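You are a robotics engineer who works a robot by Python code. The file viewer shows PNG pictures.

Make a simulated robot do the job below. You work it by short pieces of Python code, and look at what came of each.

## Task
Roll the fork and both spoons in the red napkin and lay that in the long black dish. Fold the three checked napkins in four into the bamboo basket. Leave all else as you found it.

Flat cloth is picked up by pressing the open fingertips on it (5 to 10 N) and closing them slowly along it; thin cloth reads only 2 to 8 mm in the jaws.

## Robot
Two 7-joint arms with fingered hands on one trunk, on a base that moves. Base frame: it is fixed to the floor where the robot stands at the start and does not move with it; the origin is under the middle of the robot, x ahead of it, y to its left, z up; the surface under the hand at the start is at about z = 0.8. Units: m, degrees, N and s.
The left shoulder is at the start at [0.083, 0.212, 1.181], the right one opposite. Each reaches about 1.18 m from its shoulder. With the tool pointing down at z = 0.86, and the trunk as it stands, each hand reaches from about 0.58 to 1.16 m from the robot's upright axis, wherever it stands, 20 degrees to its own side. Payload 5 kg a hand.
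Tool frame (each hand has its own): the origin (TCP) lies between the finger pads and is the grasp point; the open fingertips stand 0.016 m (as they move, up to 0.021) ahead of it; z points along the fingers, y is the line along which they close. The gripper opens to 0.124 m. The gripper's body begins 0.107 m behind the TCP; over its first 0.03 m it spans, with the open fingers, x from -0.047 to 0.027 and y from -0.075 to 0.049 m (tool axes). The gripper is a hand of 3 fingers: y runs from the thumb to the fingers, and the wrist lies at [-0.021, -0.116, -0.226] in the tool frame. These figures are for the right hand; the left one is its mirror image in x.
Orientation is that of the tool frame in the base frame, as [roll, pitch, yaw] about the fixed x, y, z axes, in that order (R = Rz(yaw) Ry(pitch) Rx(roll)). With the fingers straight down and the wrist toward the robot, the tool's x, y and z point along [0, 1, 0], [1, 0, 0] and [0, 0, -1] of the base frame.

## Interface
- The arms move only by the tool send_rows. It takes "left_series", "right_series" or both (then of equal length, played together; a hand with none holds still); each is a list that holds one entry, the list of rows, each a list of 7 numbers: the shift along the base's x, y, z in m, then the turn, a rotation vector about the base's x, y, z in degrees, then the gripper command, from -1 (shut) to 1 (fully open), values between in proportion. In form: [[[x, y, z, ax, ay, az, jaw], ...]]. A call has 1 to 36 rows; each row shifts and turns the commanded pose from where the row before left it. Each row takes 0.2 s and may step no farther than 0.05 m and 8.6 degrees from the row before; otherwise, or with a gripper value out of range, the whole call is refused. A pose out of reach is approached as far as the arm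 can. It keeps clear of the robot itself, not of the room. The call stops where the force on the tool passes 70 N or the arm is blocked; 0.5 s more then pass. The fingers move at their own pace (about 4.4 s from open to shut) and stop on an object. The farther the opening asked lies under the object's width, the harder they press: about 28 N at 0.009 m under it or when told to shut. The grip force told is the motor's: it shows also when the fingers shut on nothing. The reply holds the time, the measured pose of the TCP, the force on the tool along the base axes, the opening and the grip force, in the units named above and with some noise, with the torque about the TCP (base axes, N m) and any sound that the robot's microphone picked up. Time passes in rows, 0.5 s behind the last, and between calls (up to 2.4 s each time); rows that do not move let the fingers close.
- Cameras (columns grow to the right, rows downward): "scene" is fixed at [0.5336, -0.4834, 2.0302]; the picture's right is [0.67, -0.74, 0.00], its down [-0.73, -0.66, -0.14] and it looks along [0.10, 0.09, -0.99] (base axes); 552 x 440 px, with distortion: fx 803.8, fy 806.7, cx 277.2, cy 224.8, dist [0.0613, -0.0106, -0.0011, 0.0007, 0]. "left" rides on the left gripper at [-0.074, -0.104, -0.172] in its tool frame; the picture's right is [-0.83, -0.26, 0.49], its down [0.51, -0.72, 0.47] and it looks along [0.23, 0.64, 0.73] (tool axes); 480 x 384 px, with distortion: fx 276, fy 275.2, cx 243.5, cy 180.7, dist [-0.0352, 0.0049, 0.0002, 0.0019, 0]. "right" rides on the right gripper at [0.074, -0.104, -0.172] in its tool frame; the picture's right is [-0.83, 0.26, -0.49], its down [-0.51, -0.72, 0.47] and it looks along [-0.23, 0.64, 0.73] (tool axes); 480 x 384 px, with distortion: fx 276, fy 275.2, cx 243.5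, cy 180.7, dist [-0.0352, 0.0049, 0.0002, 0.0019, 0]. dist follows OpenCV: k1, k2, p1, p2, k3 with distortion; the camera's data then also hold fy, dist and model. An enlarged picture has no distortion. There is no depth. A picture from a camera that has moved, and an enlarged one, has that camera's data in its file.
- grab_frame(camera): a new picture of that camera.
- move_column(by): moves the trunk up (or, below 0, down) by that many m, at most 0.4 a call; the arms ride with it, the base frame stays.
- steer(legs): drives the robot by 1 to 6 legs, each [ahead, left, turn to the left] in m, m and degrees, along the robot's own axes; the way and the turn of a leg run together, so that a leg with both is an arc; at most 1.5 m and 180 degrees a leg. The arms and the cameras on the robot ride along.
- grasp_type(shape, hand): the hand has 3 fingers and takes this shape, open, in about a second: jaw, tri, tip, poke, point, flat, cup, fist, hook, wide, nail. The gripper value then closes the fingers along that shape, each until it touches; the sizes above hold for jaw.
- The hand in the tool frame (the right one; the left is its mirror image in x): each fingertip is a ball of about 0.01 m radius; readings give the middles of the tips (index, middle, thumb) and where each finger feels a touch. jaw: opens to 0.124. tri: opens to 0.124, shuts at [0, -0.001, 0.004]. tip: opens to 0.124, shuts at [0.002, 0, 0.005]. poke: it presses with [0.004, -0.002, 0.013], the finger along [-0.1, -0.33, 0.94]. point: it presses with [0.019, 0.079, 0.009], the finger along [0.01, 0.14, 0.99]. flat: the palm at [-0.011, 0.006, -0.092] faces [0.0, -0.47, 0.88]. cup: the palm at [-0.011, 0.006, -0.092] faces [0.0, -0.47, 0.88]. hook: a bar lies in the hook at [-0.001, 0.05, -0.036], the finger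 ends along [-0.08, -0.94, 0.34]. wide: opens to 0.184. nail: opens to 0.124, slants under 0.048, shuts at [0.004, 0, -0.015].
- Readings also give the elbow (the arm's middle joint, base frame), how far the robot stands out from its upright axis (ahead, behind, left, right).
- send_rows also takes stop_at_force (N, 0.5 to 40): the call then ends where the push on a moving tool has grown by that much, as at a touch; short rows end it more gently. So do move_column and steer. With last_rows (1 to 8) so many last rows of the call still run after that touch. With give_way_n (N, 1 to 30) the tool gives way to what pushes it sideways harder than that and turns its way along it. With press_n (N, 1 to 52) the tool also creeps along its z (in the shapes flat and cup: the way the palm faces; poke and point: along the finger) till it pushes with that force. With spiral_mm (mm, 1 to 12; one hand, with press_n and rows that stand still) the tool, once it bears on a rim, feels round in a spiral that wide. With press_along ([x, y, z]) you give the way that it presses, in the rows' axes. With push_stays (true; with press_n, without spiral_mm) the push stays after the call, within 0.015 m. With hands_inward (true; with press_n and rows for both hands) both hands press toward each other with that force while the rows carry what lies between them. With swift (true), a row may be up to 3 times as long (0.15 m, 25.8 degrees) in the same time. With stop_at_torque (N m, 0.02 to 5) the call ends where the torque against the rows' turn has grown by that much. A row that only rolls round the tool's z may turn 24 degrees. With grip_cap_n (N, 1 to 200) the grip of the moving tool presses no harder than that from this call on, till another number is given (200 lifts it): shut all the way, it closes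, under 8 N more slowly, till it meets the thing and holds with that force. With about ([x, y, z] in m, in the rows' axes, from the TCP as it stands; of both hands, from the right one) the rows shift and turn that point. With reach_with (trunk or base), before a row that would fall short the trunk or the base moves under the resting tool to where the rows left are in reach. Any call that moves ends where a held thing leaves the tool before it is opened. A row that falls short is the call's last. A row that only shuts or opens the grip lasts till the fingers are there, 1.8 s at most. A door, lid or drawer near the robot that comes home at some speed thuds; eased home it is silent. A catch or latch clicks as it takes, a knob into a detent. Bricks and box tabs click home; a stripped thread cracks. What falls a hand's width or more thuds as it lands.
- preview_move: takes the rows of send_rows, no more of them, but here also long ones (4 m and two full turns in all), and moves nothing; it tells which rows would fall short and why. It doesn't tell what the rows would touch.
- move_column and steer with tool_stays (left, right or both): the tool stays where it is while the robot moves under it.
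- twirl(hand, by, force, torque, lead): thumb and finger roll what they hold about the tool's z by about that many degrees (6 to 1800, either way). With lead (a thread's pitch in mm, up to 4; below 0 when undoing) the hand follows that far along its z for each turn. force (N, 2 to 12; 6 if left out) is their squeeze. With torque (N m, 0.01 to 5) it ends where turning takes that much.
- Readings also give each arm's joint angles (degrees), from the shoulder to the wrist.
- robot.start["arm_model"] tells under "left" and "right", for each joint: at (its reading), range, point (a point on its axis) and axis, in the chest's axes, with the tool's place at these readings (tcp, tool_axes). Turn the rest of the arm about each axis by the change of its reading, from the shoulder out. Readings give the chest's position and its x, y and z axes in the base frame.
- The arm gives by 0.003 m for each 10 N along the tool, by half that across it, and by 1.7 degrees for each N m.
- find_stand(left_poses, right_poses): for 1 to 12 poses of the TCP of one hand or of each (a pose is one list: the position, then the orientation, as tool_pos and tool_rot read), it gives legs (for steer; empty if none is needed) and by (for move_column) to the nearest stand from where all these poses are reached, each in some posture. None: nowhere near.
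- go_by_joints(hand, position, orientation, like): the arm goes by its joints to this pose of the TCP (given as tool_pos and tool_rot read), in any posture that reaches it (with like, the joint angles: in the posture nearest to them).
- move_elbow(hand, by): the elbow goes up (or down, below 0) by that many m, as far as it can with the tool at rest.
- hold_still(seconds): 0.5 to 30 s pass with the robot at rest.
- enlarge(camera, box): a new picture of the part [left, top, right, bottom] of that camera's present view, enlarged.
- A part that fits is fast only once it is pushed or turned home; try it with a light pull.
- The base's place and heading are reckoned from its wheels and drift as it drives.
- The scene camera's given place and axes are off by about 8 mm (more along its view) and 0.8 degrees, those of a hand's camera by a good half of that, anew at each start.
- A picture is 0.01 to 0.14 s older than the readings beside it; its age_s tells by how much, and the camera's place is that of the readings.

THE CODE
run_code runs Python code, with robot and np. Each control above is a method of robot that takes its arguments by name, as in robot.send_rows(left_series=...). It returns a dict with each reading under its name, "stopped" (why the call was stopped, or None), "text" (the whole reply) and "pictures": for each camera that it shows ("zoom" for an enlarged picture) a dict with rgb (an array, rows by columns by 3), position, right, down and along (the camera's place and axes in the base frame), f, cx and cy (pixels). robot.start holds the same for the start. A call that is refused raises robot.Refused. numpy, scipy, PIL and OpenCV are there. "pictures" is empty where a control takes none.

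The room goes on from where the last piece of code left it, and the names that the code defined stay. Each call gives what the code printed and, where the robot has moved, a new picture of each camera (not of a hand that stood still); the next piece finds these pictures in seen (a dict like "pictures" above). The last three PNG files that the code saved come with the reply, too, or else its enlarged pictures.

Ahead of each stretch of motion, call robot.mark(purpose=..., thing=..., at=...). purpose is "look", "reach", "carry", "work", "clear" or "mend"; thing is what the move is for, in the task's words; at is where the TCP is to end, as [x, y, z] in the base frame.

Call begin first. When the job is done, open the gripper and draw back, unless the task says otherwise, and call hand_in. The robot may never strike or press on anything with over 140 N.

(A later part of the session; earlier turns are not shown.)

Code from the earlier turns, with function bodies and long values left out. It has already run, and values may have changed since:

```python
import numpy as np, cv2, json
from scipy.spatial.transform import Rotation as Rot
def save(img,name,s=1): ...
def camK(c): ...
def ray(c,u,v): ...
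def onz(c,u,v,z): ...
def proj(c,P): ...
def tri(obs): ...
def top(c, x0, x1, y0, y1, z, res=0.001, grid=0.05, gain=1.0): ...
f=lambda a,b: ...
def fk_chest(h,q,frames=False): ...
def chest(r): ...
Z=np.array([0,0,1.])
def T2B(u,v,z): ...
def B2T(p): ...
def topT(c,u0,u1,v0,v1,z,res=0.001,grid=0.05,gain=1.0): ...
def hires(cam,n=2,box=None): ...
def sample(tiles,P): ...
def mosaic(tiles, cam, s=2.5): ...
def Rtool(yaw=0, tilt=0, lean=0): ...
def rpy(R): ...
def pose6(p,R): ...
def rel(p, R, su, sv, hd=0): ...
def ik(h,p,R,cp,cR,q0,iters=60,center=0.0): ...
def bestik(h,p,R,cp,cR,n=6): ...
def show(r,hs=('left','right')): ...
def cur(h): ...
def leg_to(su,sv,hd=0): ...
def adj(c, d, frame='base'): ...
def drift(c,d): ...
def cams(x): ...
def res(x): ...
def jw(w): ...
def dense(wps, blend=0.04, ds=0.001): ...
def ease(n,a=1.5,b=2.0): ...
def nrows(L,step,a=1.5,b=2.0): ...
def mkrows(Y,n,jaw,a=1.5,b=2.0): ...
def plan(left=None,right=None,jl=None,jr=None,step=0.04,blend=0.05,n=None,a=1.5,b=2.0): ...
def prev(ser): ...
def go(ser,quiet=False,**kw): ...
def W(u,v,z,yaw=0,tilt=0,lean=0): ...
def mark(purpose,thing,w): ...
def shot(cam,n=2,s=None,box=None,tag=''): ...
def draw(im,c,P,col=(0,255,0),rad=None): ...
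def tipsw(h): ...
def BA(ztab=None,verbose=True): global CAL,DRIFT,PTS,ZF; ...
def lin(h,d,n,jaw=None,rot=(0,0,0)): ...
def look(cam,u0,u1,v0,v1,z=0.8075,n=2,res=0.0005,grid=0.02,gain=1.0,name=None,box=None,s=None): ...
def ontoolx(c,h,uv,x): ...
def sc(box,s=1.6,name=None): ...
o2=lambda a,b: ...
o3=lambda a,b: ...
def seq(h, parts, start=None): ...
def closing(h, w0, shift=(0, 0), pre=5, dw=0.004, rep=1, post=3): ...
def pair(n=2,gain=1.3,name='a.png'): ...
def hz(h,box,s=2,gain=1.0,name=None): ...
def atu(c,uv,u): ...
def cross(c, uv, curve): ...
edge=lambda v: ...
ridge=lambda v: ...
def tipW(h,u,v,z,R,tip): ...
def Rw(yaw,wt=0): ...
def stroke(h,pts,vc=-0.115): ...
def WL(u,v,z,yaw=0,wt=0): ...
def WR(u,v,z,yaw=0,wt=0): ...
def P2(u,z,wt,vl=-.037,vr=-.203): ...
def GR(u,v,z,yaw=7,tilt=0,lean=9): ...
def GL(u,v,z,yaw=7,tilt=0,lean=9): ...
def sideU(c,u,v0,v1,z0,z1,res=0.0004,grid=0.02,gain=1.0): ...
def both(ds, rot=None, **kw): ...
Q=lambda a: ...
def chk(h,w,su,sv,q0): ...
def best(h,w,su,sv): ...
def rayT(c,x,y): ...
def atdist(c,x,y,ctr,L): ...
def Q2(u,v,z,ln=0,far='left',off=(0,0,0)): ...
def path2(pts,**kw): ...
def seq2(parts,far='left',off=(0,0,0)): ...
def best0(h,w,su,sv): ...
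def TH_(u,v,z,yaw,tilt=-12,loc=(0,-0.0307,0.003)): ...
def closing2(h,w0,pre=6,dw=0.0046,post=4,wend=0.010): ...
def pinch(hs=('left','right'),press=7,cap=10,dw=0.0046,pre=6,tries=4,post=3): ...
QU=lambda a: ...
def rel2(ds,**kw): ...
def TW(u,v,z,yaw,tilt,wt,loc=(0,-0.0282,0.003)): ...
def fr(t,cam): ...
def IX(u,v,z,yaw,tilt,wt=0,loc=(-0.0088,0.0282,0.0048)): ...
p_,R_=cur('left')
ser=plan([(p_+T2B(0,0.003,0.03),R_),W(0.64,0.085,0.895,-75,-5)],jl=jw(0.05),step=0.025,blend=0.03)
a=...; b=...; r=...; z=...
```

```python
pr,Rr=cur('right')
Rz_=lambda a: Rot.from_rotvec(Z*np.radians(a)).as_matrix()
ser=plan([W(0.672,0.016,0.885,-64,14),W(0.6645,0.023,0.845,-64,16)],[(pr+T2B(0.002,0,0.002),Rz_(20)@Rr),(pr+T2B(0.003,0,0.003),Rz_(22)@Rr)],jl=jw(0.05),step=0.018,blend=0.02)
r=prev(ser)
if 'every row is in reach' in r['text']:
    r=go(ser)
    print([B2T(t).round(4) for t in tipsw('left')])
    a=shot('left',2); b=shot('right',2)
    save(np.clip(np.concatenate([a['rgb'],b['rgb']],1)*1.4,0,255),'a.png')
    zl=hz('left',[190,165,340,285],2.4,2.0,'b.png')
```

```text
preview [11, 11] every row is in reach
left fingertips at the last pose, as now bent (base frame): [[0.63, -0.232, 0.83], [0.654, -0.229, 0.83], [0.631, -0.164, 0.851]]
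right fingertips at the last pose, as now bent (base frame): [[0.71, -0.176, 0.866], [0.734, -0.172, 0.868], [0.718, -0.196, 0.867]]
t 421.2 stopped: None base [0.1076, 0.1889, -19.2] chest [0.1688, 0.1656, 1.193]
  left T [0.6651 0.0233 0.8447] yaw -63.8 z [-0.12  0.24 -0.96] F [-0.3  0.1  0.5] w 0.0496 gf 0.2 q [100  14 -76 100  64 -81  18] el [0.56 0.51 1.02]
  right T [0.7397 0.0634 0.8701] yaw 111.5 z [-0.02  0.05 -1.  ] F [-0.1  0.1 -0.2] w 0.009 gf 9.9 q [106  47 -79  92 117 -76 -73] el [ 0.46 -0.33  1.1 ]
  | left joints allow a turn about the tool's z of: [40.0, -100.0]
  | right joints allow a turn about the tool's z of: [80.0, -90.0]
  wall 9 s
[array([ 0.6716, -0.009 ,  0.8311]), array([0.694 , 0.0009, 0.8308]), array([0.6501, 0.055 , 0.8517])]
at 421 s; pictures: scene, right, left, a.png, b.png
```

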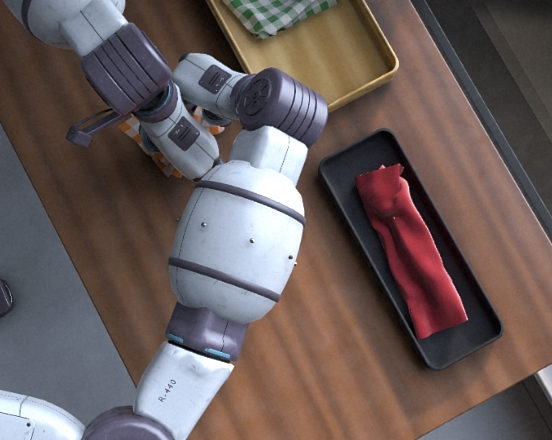

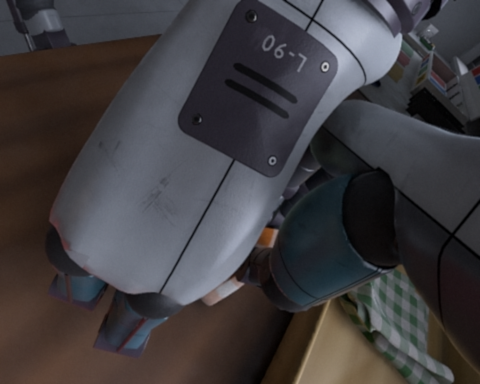

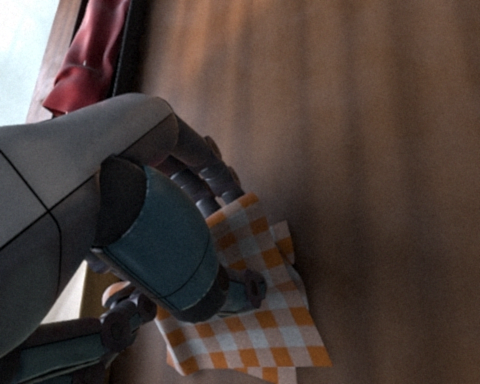

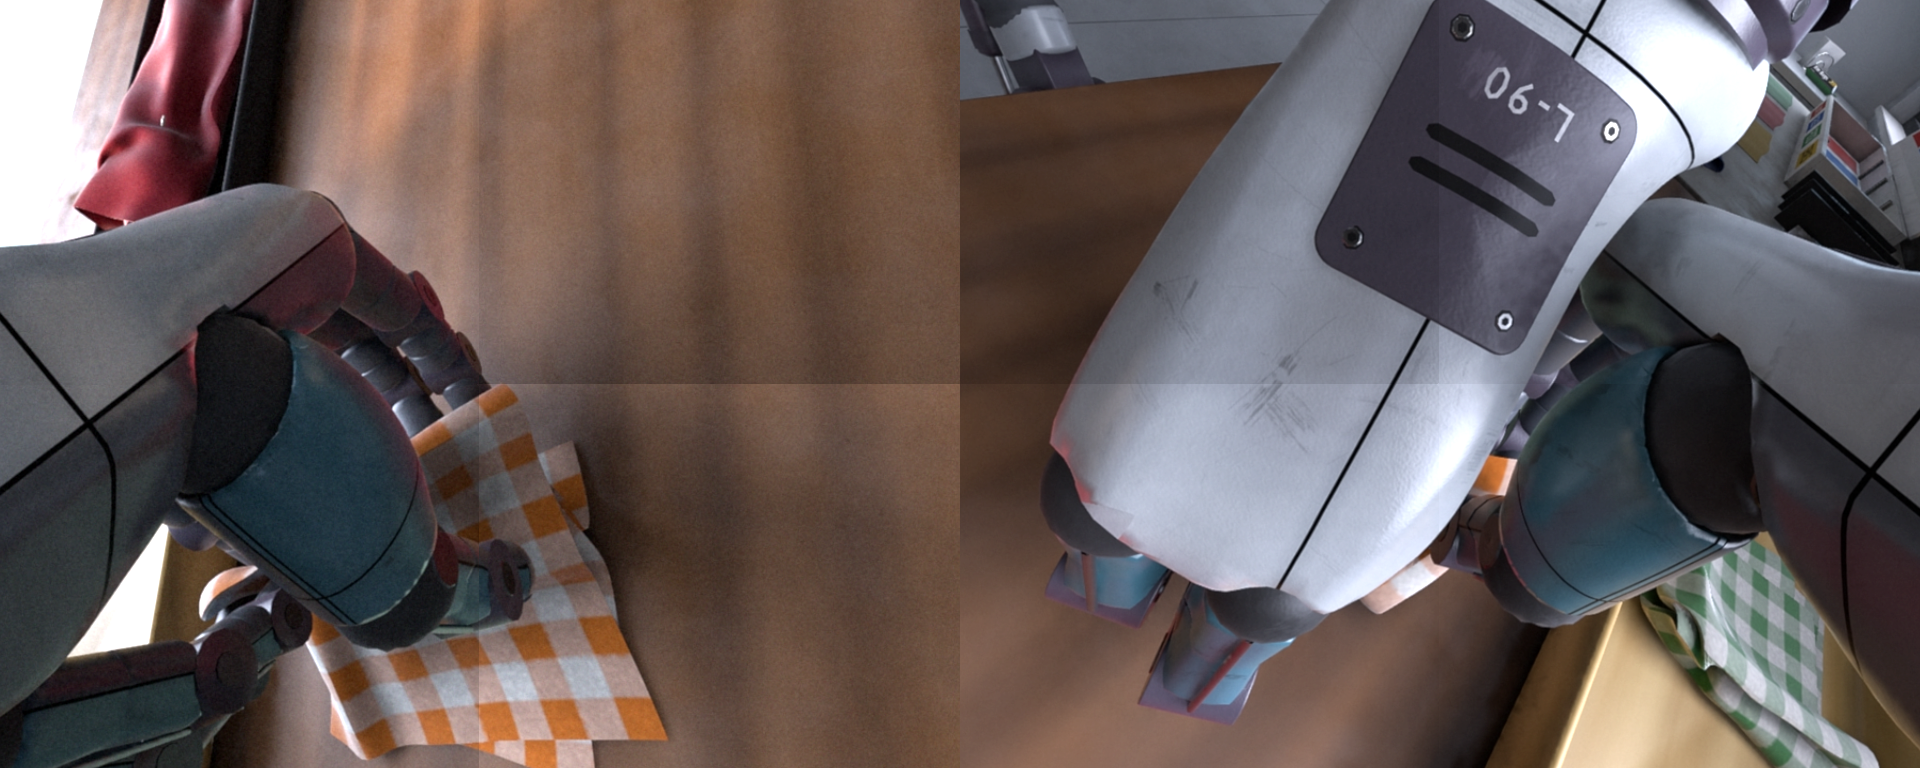

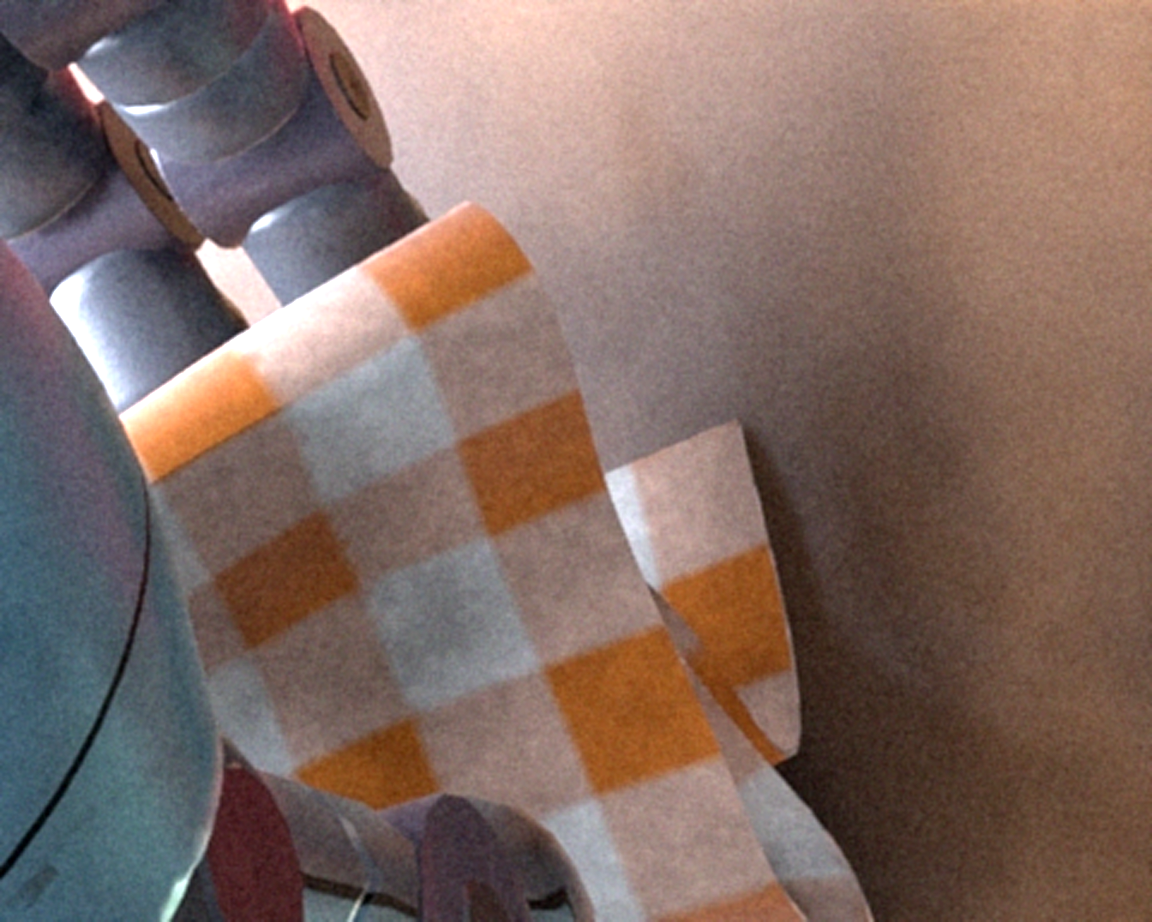

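```python
rows=seq('left',[([W(0.667,0.025,0.844,-64,3)],jw(0.05),3)])
for w in np.linspace(0.044,0.01,7): rows+=lin('left',(0,0,0),1,jw(w))
rows+=lin('left',(0,0,0),4,-1.0)
r=go({'left_series':[rows]},grip_cap_n=10)
zl=hz('left',[190,165,340,285],2.4,2.0,'b.png')
```

```text
t 426.7 stopped: None base [0.1076, 0.1889, -19.2] chest [0.1687, 0.1654, 1.193]
  left T [0.667  0.0253 0.8441] yaw -64.2 z [-0.03  0.05 -1.  ] F [-0.1  0.1  0.4] w 0.0093 gf 9.8 q [ 95  19 -73 106  58 -71  17] el [0.54 0.55 0.99]
  | left joints allow a turn about the tool's z of: [70.0, -100.0]
  wall 31 s
at 427 s; pictures: scene, left, b.png
```

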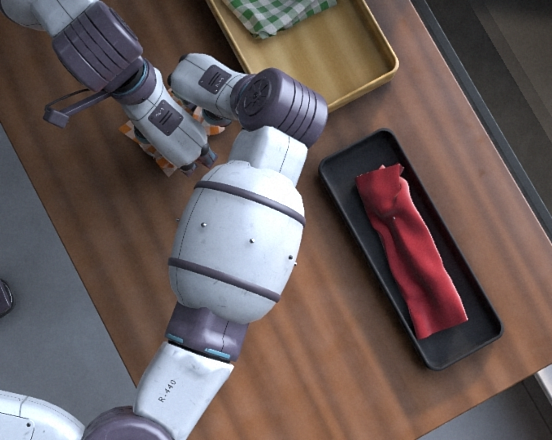

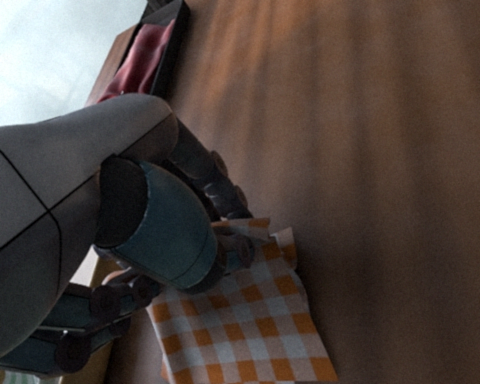

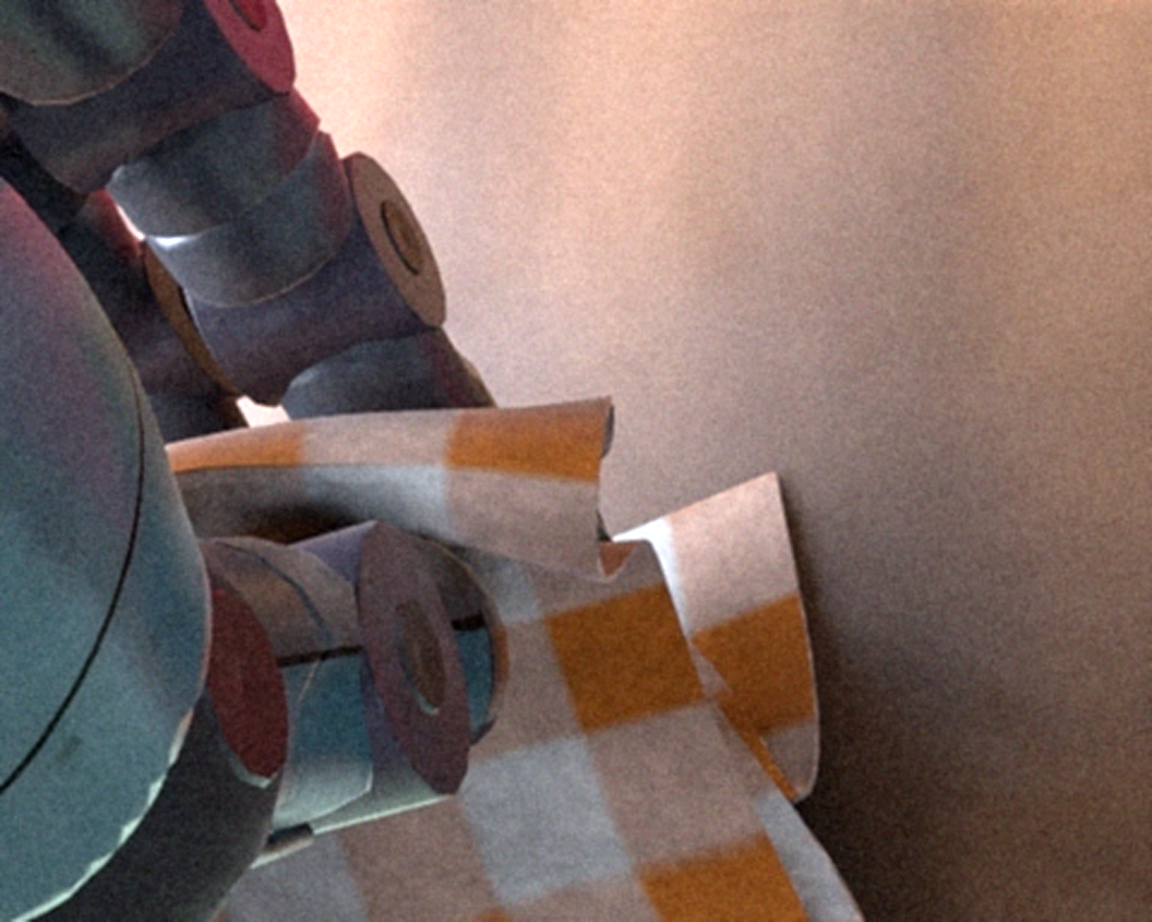

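```python
mark('carry','orange checked napkin',W(0.962,0.10,0.838))
ser=plan([W(0.666,0.028,0.875,-68,2),W(0.668,0.02,0.986,-90)],[W(0.742,0.060,0.888,108),W(0.750,0.025,0.989,90)],step=0.02,blend=0.03)
r=prev(ser)
if 'every row is in reach' in r['text']:
    r=go(ser)
    a=shot('left',2); b=shot('right',2)
    save(np.clip(np.concatenate([a['rgb'],b['rgb']],1)*1.4,0,255),'a.png')
    zl=hz('left',[140,200,340,360],2.4,1.8,'b.png')
```

```text
preview [10, 10] every row is in reach
left fingertips at the last pose, as now bent (base frame): [[0.624, -0.212, 0.982], [0.646, -0.221, 0.982], [0.639, -0.195, 0.984]]
right fingertips at the last pose, as now bent (base frame): [[0.711, -0.214, 0.985], [0.735, -0.219, 0.986], [0.711, -0.235, 0.987]]
t 429.3 stopped: None base [0.1076, 0.1889, -19.2] chest [0.1688, 0.1655, 1.1929]
  left T [0.6677 0.0196 0.9859] yaw -90.0 z [ 0.  0. -1.] F [ 0.   0.  -0.2] w 0.008 gf 9.7 q [104  17 -66 102  84 -75 -11] el [0.57 0.53 1.06]
  right T [0.7502 0.025  0.989 ] yaw 90.3 z [-0.  0. -1.] F [-0.4  0.3  0. ] w 0.009 gf 9.9 q [114  54 -77  98 115 -73 -49] el [ 0.43 -0.37  1.15]
  | left joints allow a turn about the tool's z of: [80.0, -130.0]
  | right joints allow a turn about the tool's z of: [90.0, -130.0]
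  wall 13 s
at 429 s; pictures: scene, right, left, a.png, b.png
```

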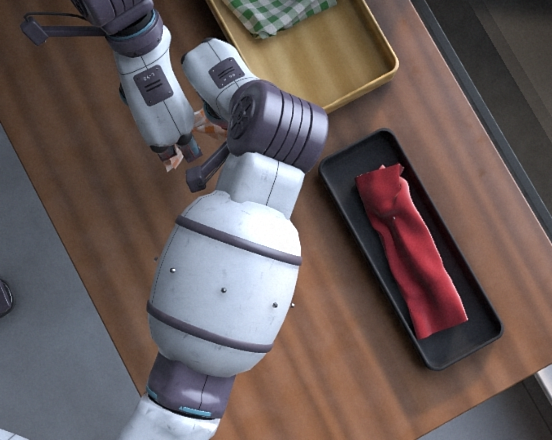

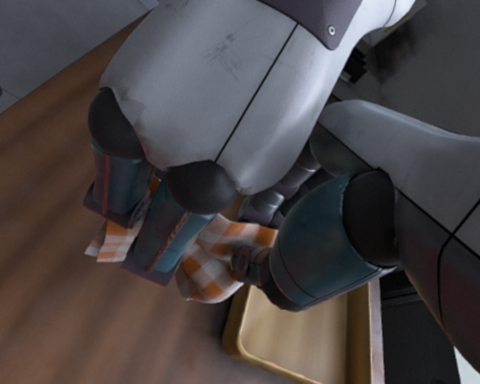

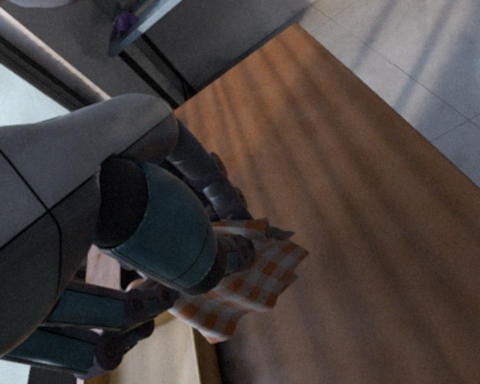

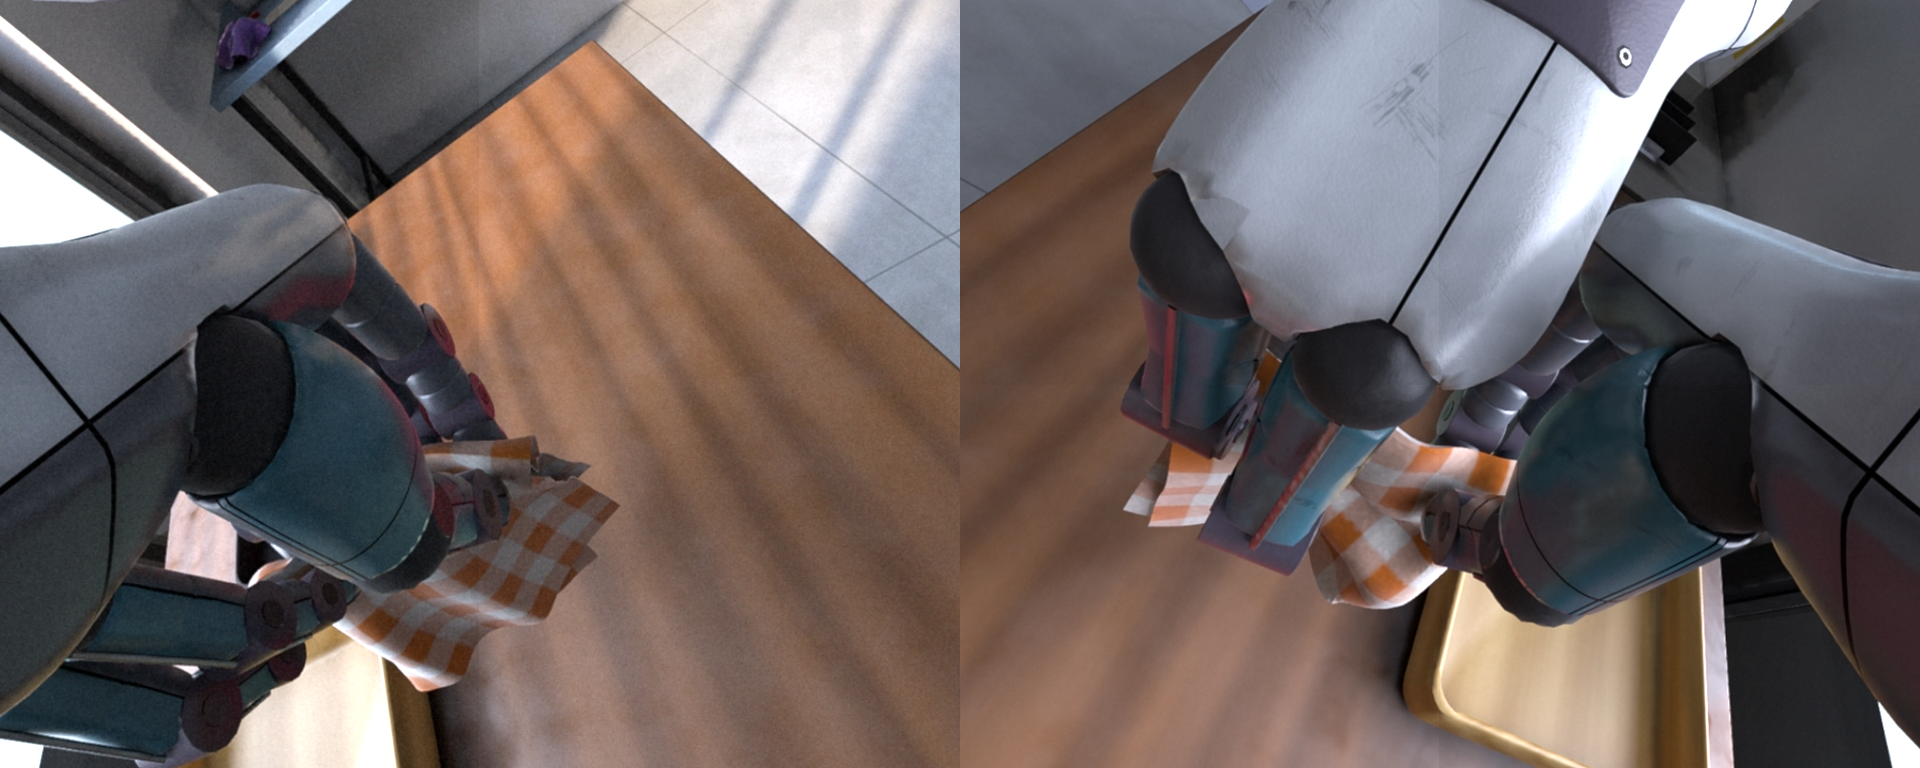

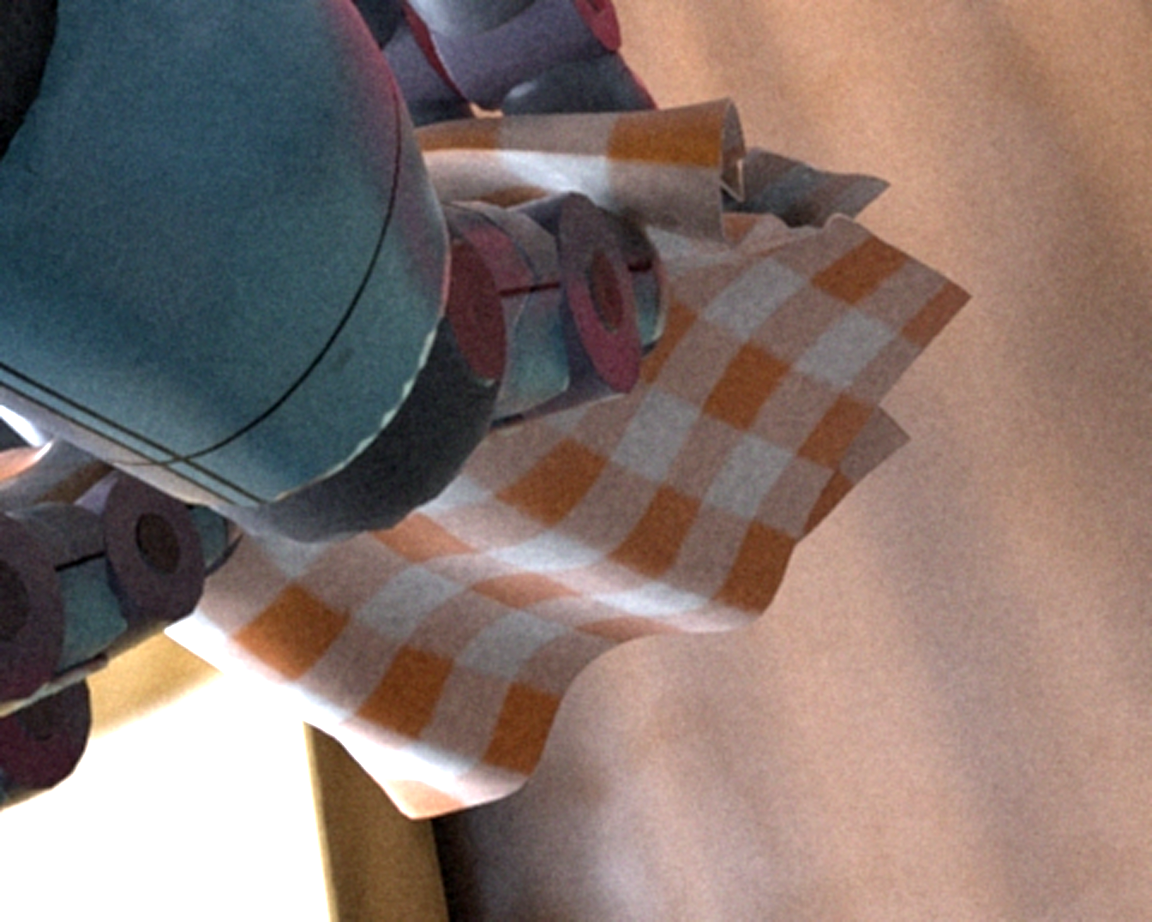

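```python
zr=hz('right',[60,195,270,345],2.4,1.6,'a.png')
z=sc([140,90,250,190],2.0,'b.png')
```

```text
at 429 s; pictures: a.png, b.png
```

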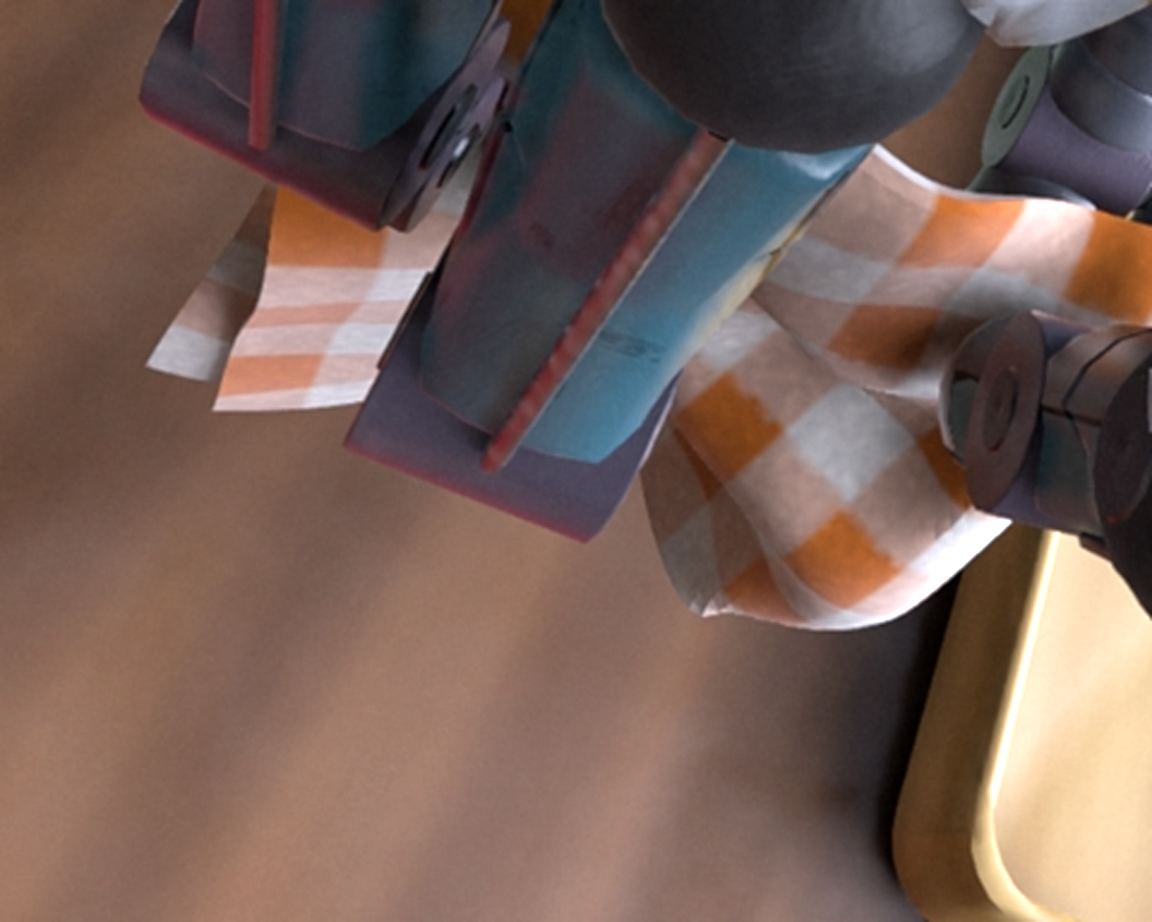

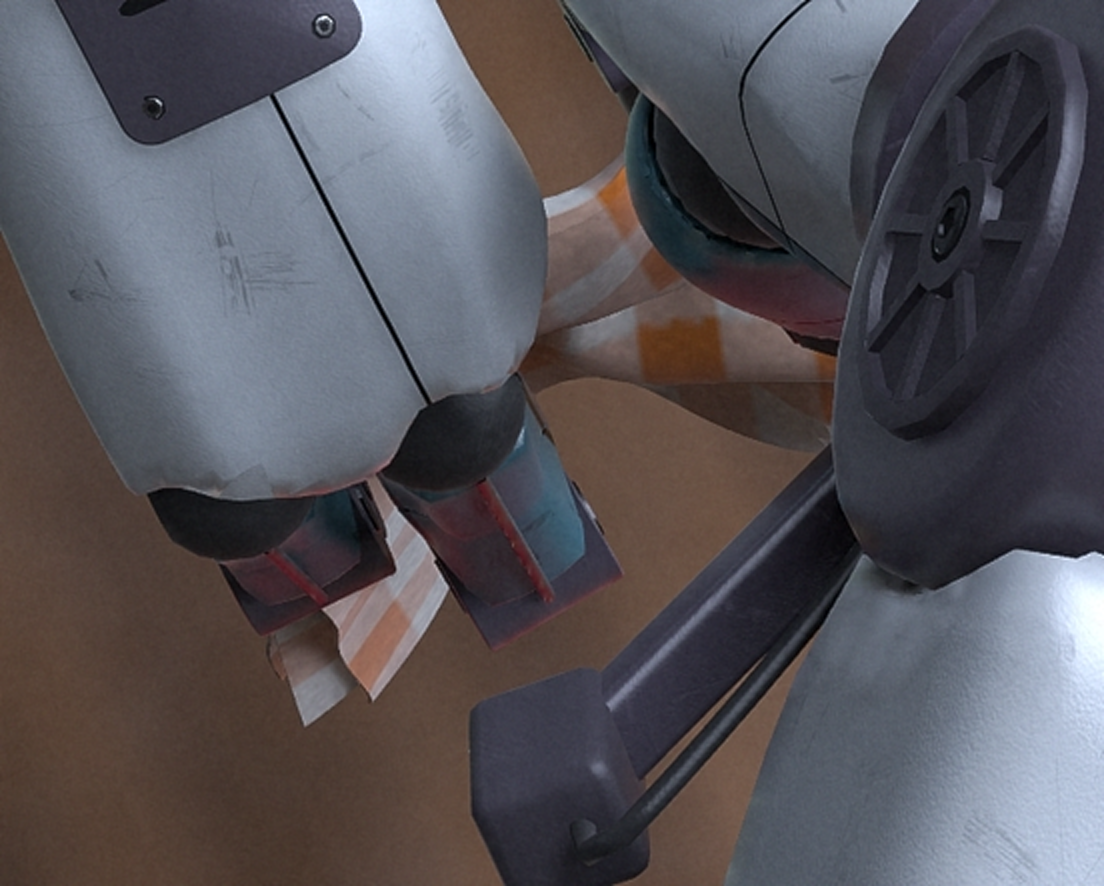

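```python
c,im=look('scene',0.80,1.06,-0.12,0.2,z=0.847,res=0.0004,gain=1.2,box=[180,0,420,180],s=4)
c2,im2=look('scene',0.80,1.06,-0.12,0.2,z=0.818,res=0.0004,gain=1.2,box=[180,0,420,180],s=4)
save(np.concatenate([im,im2],1),'a.png')
save(topT(b,0.80,1.06,-0.12,0.2,0.847,res=0.0004,grid=0.02,gain=1.3),'b.png')
```

```text
at 429 s; pictures: a.png, b.png
```

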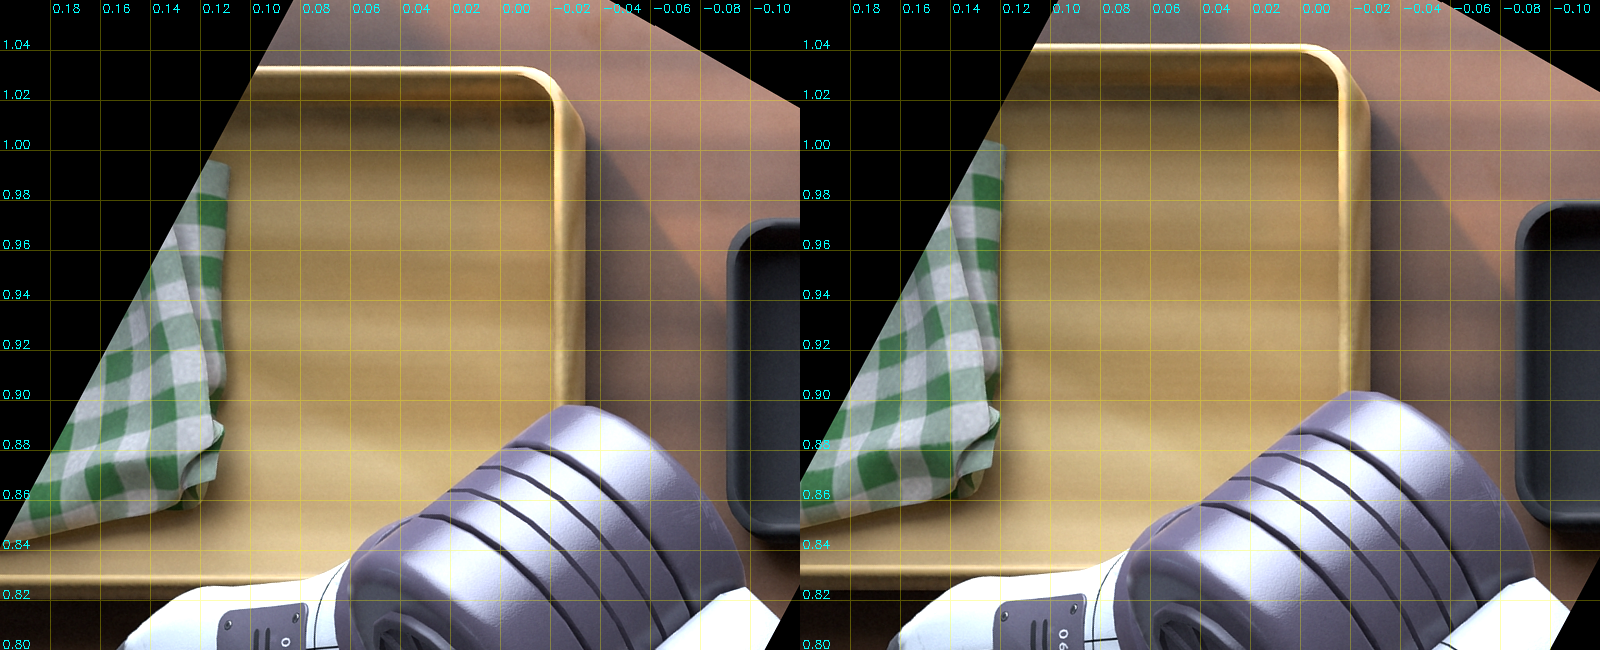

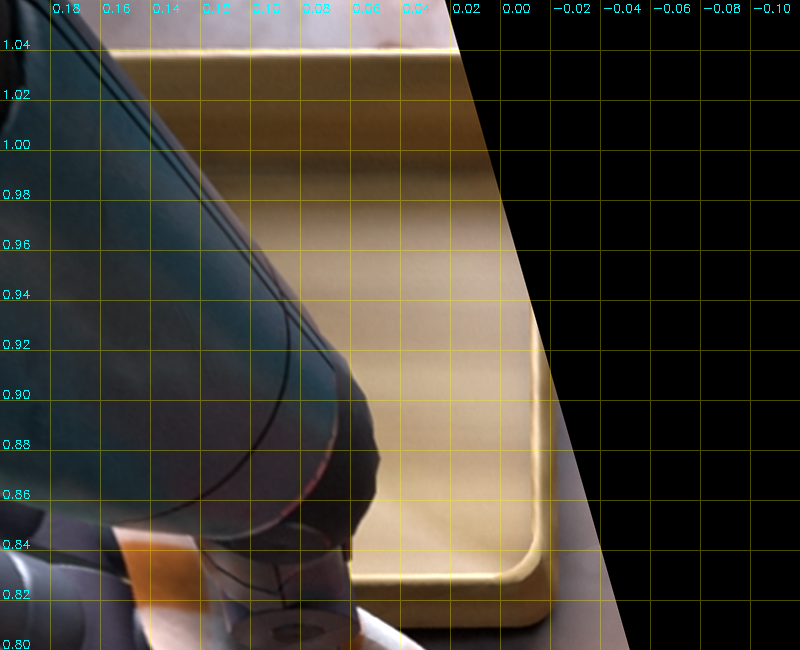

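```python
OFFO=(-0.001,0.0005,0.001)
ser=path2([(0.83,-0.05,0.988,-3),(0.928,-0.072,0.975,-10),(0.928,-0.062,0.945,-13),(0.928,0.005,0.928,-15),(0.928,0.062,0.889,-16)],far='right',off=OFFO,step=0.021,blend=0.03)
r=prev(ser)
if 'every row is in reach' in r['text']:
    r=go(ser)
    a=shot('left',2); b=shot('right',2)
    save(np.clip(np.concatenate([a['rgb'],b['rgb']],1)*1.3,0,255),'a.png')
```

```text
preview [22, 22] every row is in reach
left fingertips at the last pose, as now bent (base frame): [[0.844, -0.25, 0.885], [0.865, -0.259, 0.885], [0.858, -0.233, 0.881]]
right fingertips at the last pose, as now bent (base frame): [[0.929, -0.252, 0.883], [0.952, -0.257, 0.883], [0.929, -0.272, 0.89]]
t 434.3 stopped: None base [0.1076, 0.1889, -19.2] chest [0.1688, 0.1655, 1.1929]
  left T [0.8873 0.0559 0.8859] yaw -89.9 z [-0.   -0.28 -0.96] F [-0.1 -0.3  0. ] w 0.008 gf 10.5 q [ 98  13 -59  64  99 -66 -54] el [0.56 0.5  1.01]
  right T [0.9675 0.0624 0.8896] yaw 89.8 z [-0.   -0.27 -0.96] F [-0.6  1.   0.6] w 0.009 gf 10.0 q [116  22 -86  48 104 -80 -66] el [ 0.58 -0.15  1.15]
  | left joints allow a turn about the tool's z of: [60.0, -100.0]
  | right joints allow a turn about the tool's z of: [90.0, -20.0]
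  wall 23 s
at 434 s; pictures: scene, right, left, a.png
```

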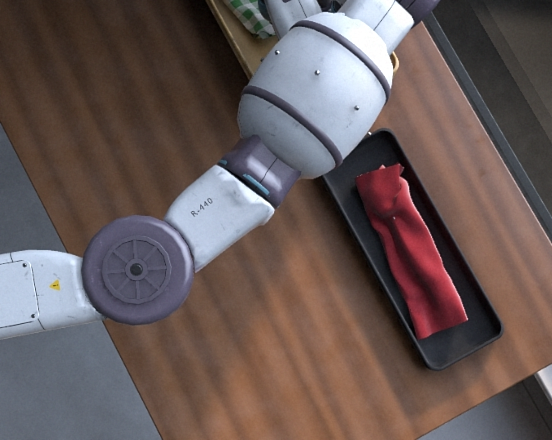

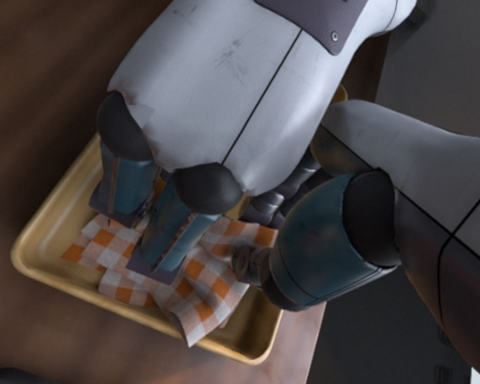

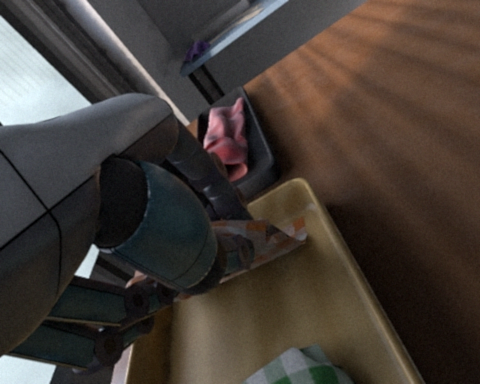

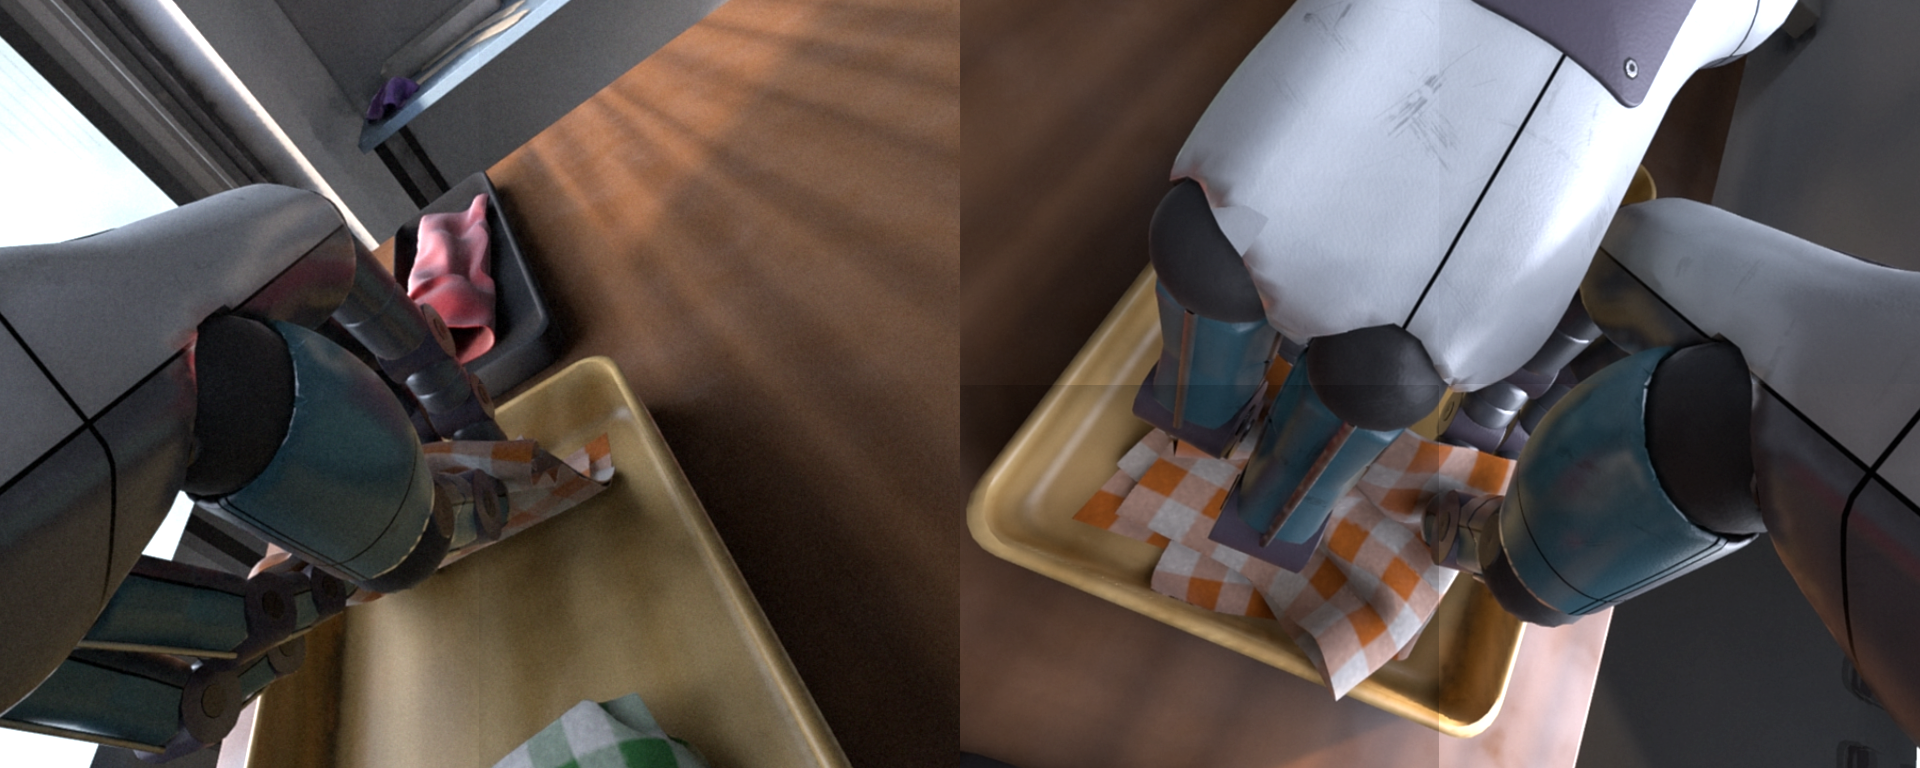

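```python
ser=path2([(0.928,0.088,0.862,-14),(0.928,0.106,0.842,-11)],far='right',off=OFFO,step=0.008,blend=0.02)
r=go(ser,stop_at_force=5)
a=shot('left',2); b=shot('right',2)
save(np.clip(np.concatenate([a['rgb'],b['rgb']],1)*1.3,0,255),'a.png')
save(topT(b,0.80,1.06,-0.06,0.2,0.818,res=0.0003,grid=0.02,gain=1.3),'b.png')
```

```text
t 437.7 stopped: None base [0.1076, 0.1889, -19.2] chest [0.1686, 0.1654, 1.1931]
  left T [0.8871 0.1002 0.8391] yaw -90.1 z [ 0.   -0.2  -0.98] F [ 0.1 -0.4  0.3] w 0.008 gf 9.6 q [ 96  16 -62  64  97 -66 -55] el [0.55 0.52 1.  ]
  right T [0.9685 0.1048 0.8422] yaw 90.3 z [ 0.   -0.19 -0.98] F [-0.5  0.7  0.5] w 0.009 gf 10.0 q [112  20 -83  46 105 -76 -68] el [ 0.58 -0.13  1.12]
  | left joints allow a turn about the tool's z of: [60.0, -110.0]
  | right joints allow a turn about the tool's z of: [90.0, -20.0]
  wall 17 s
at 438 s; pictures: scene, right, left, a.png, b.png
```

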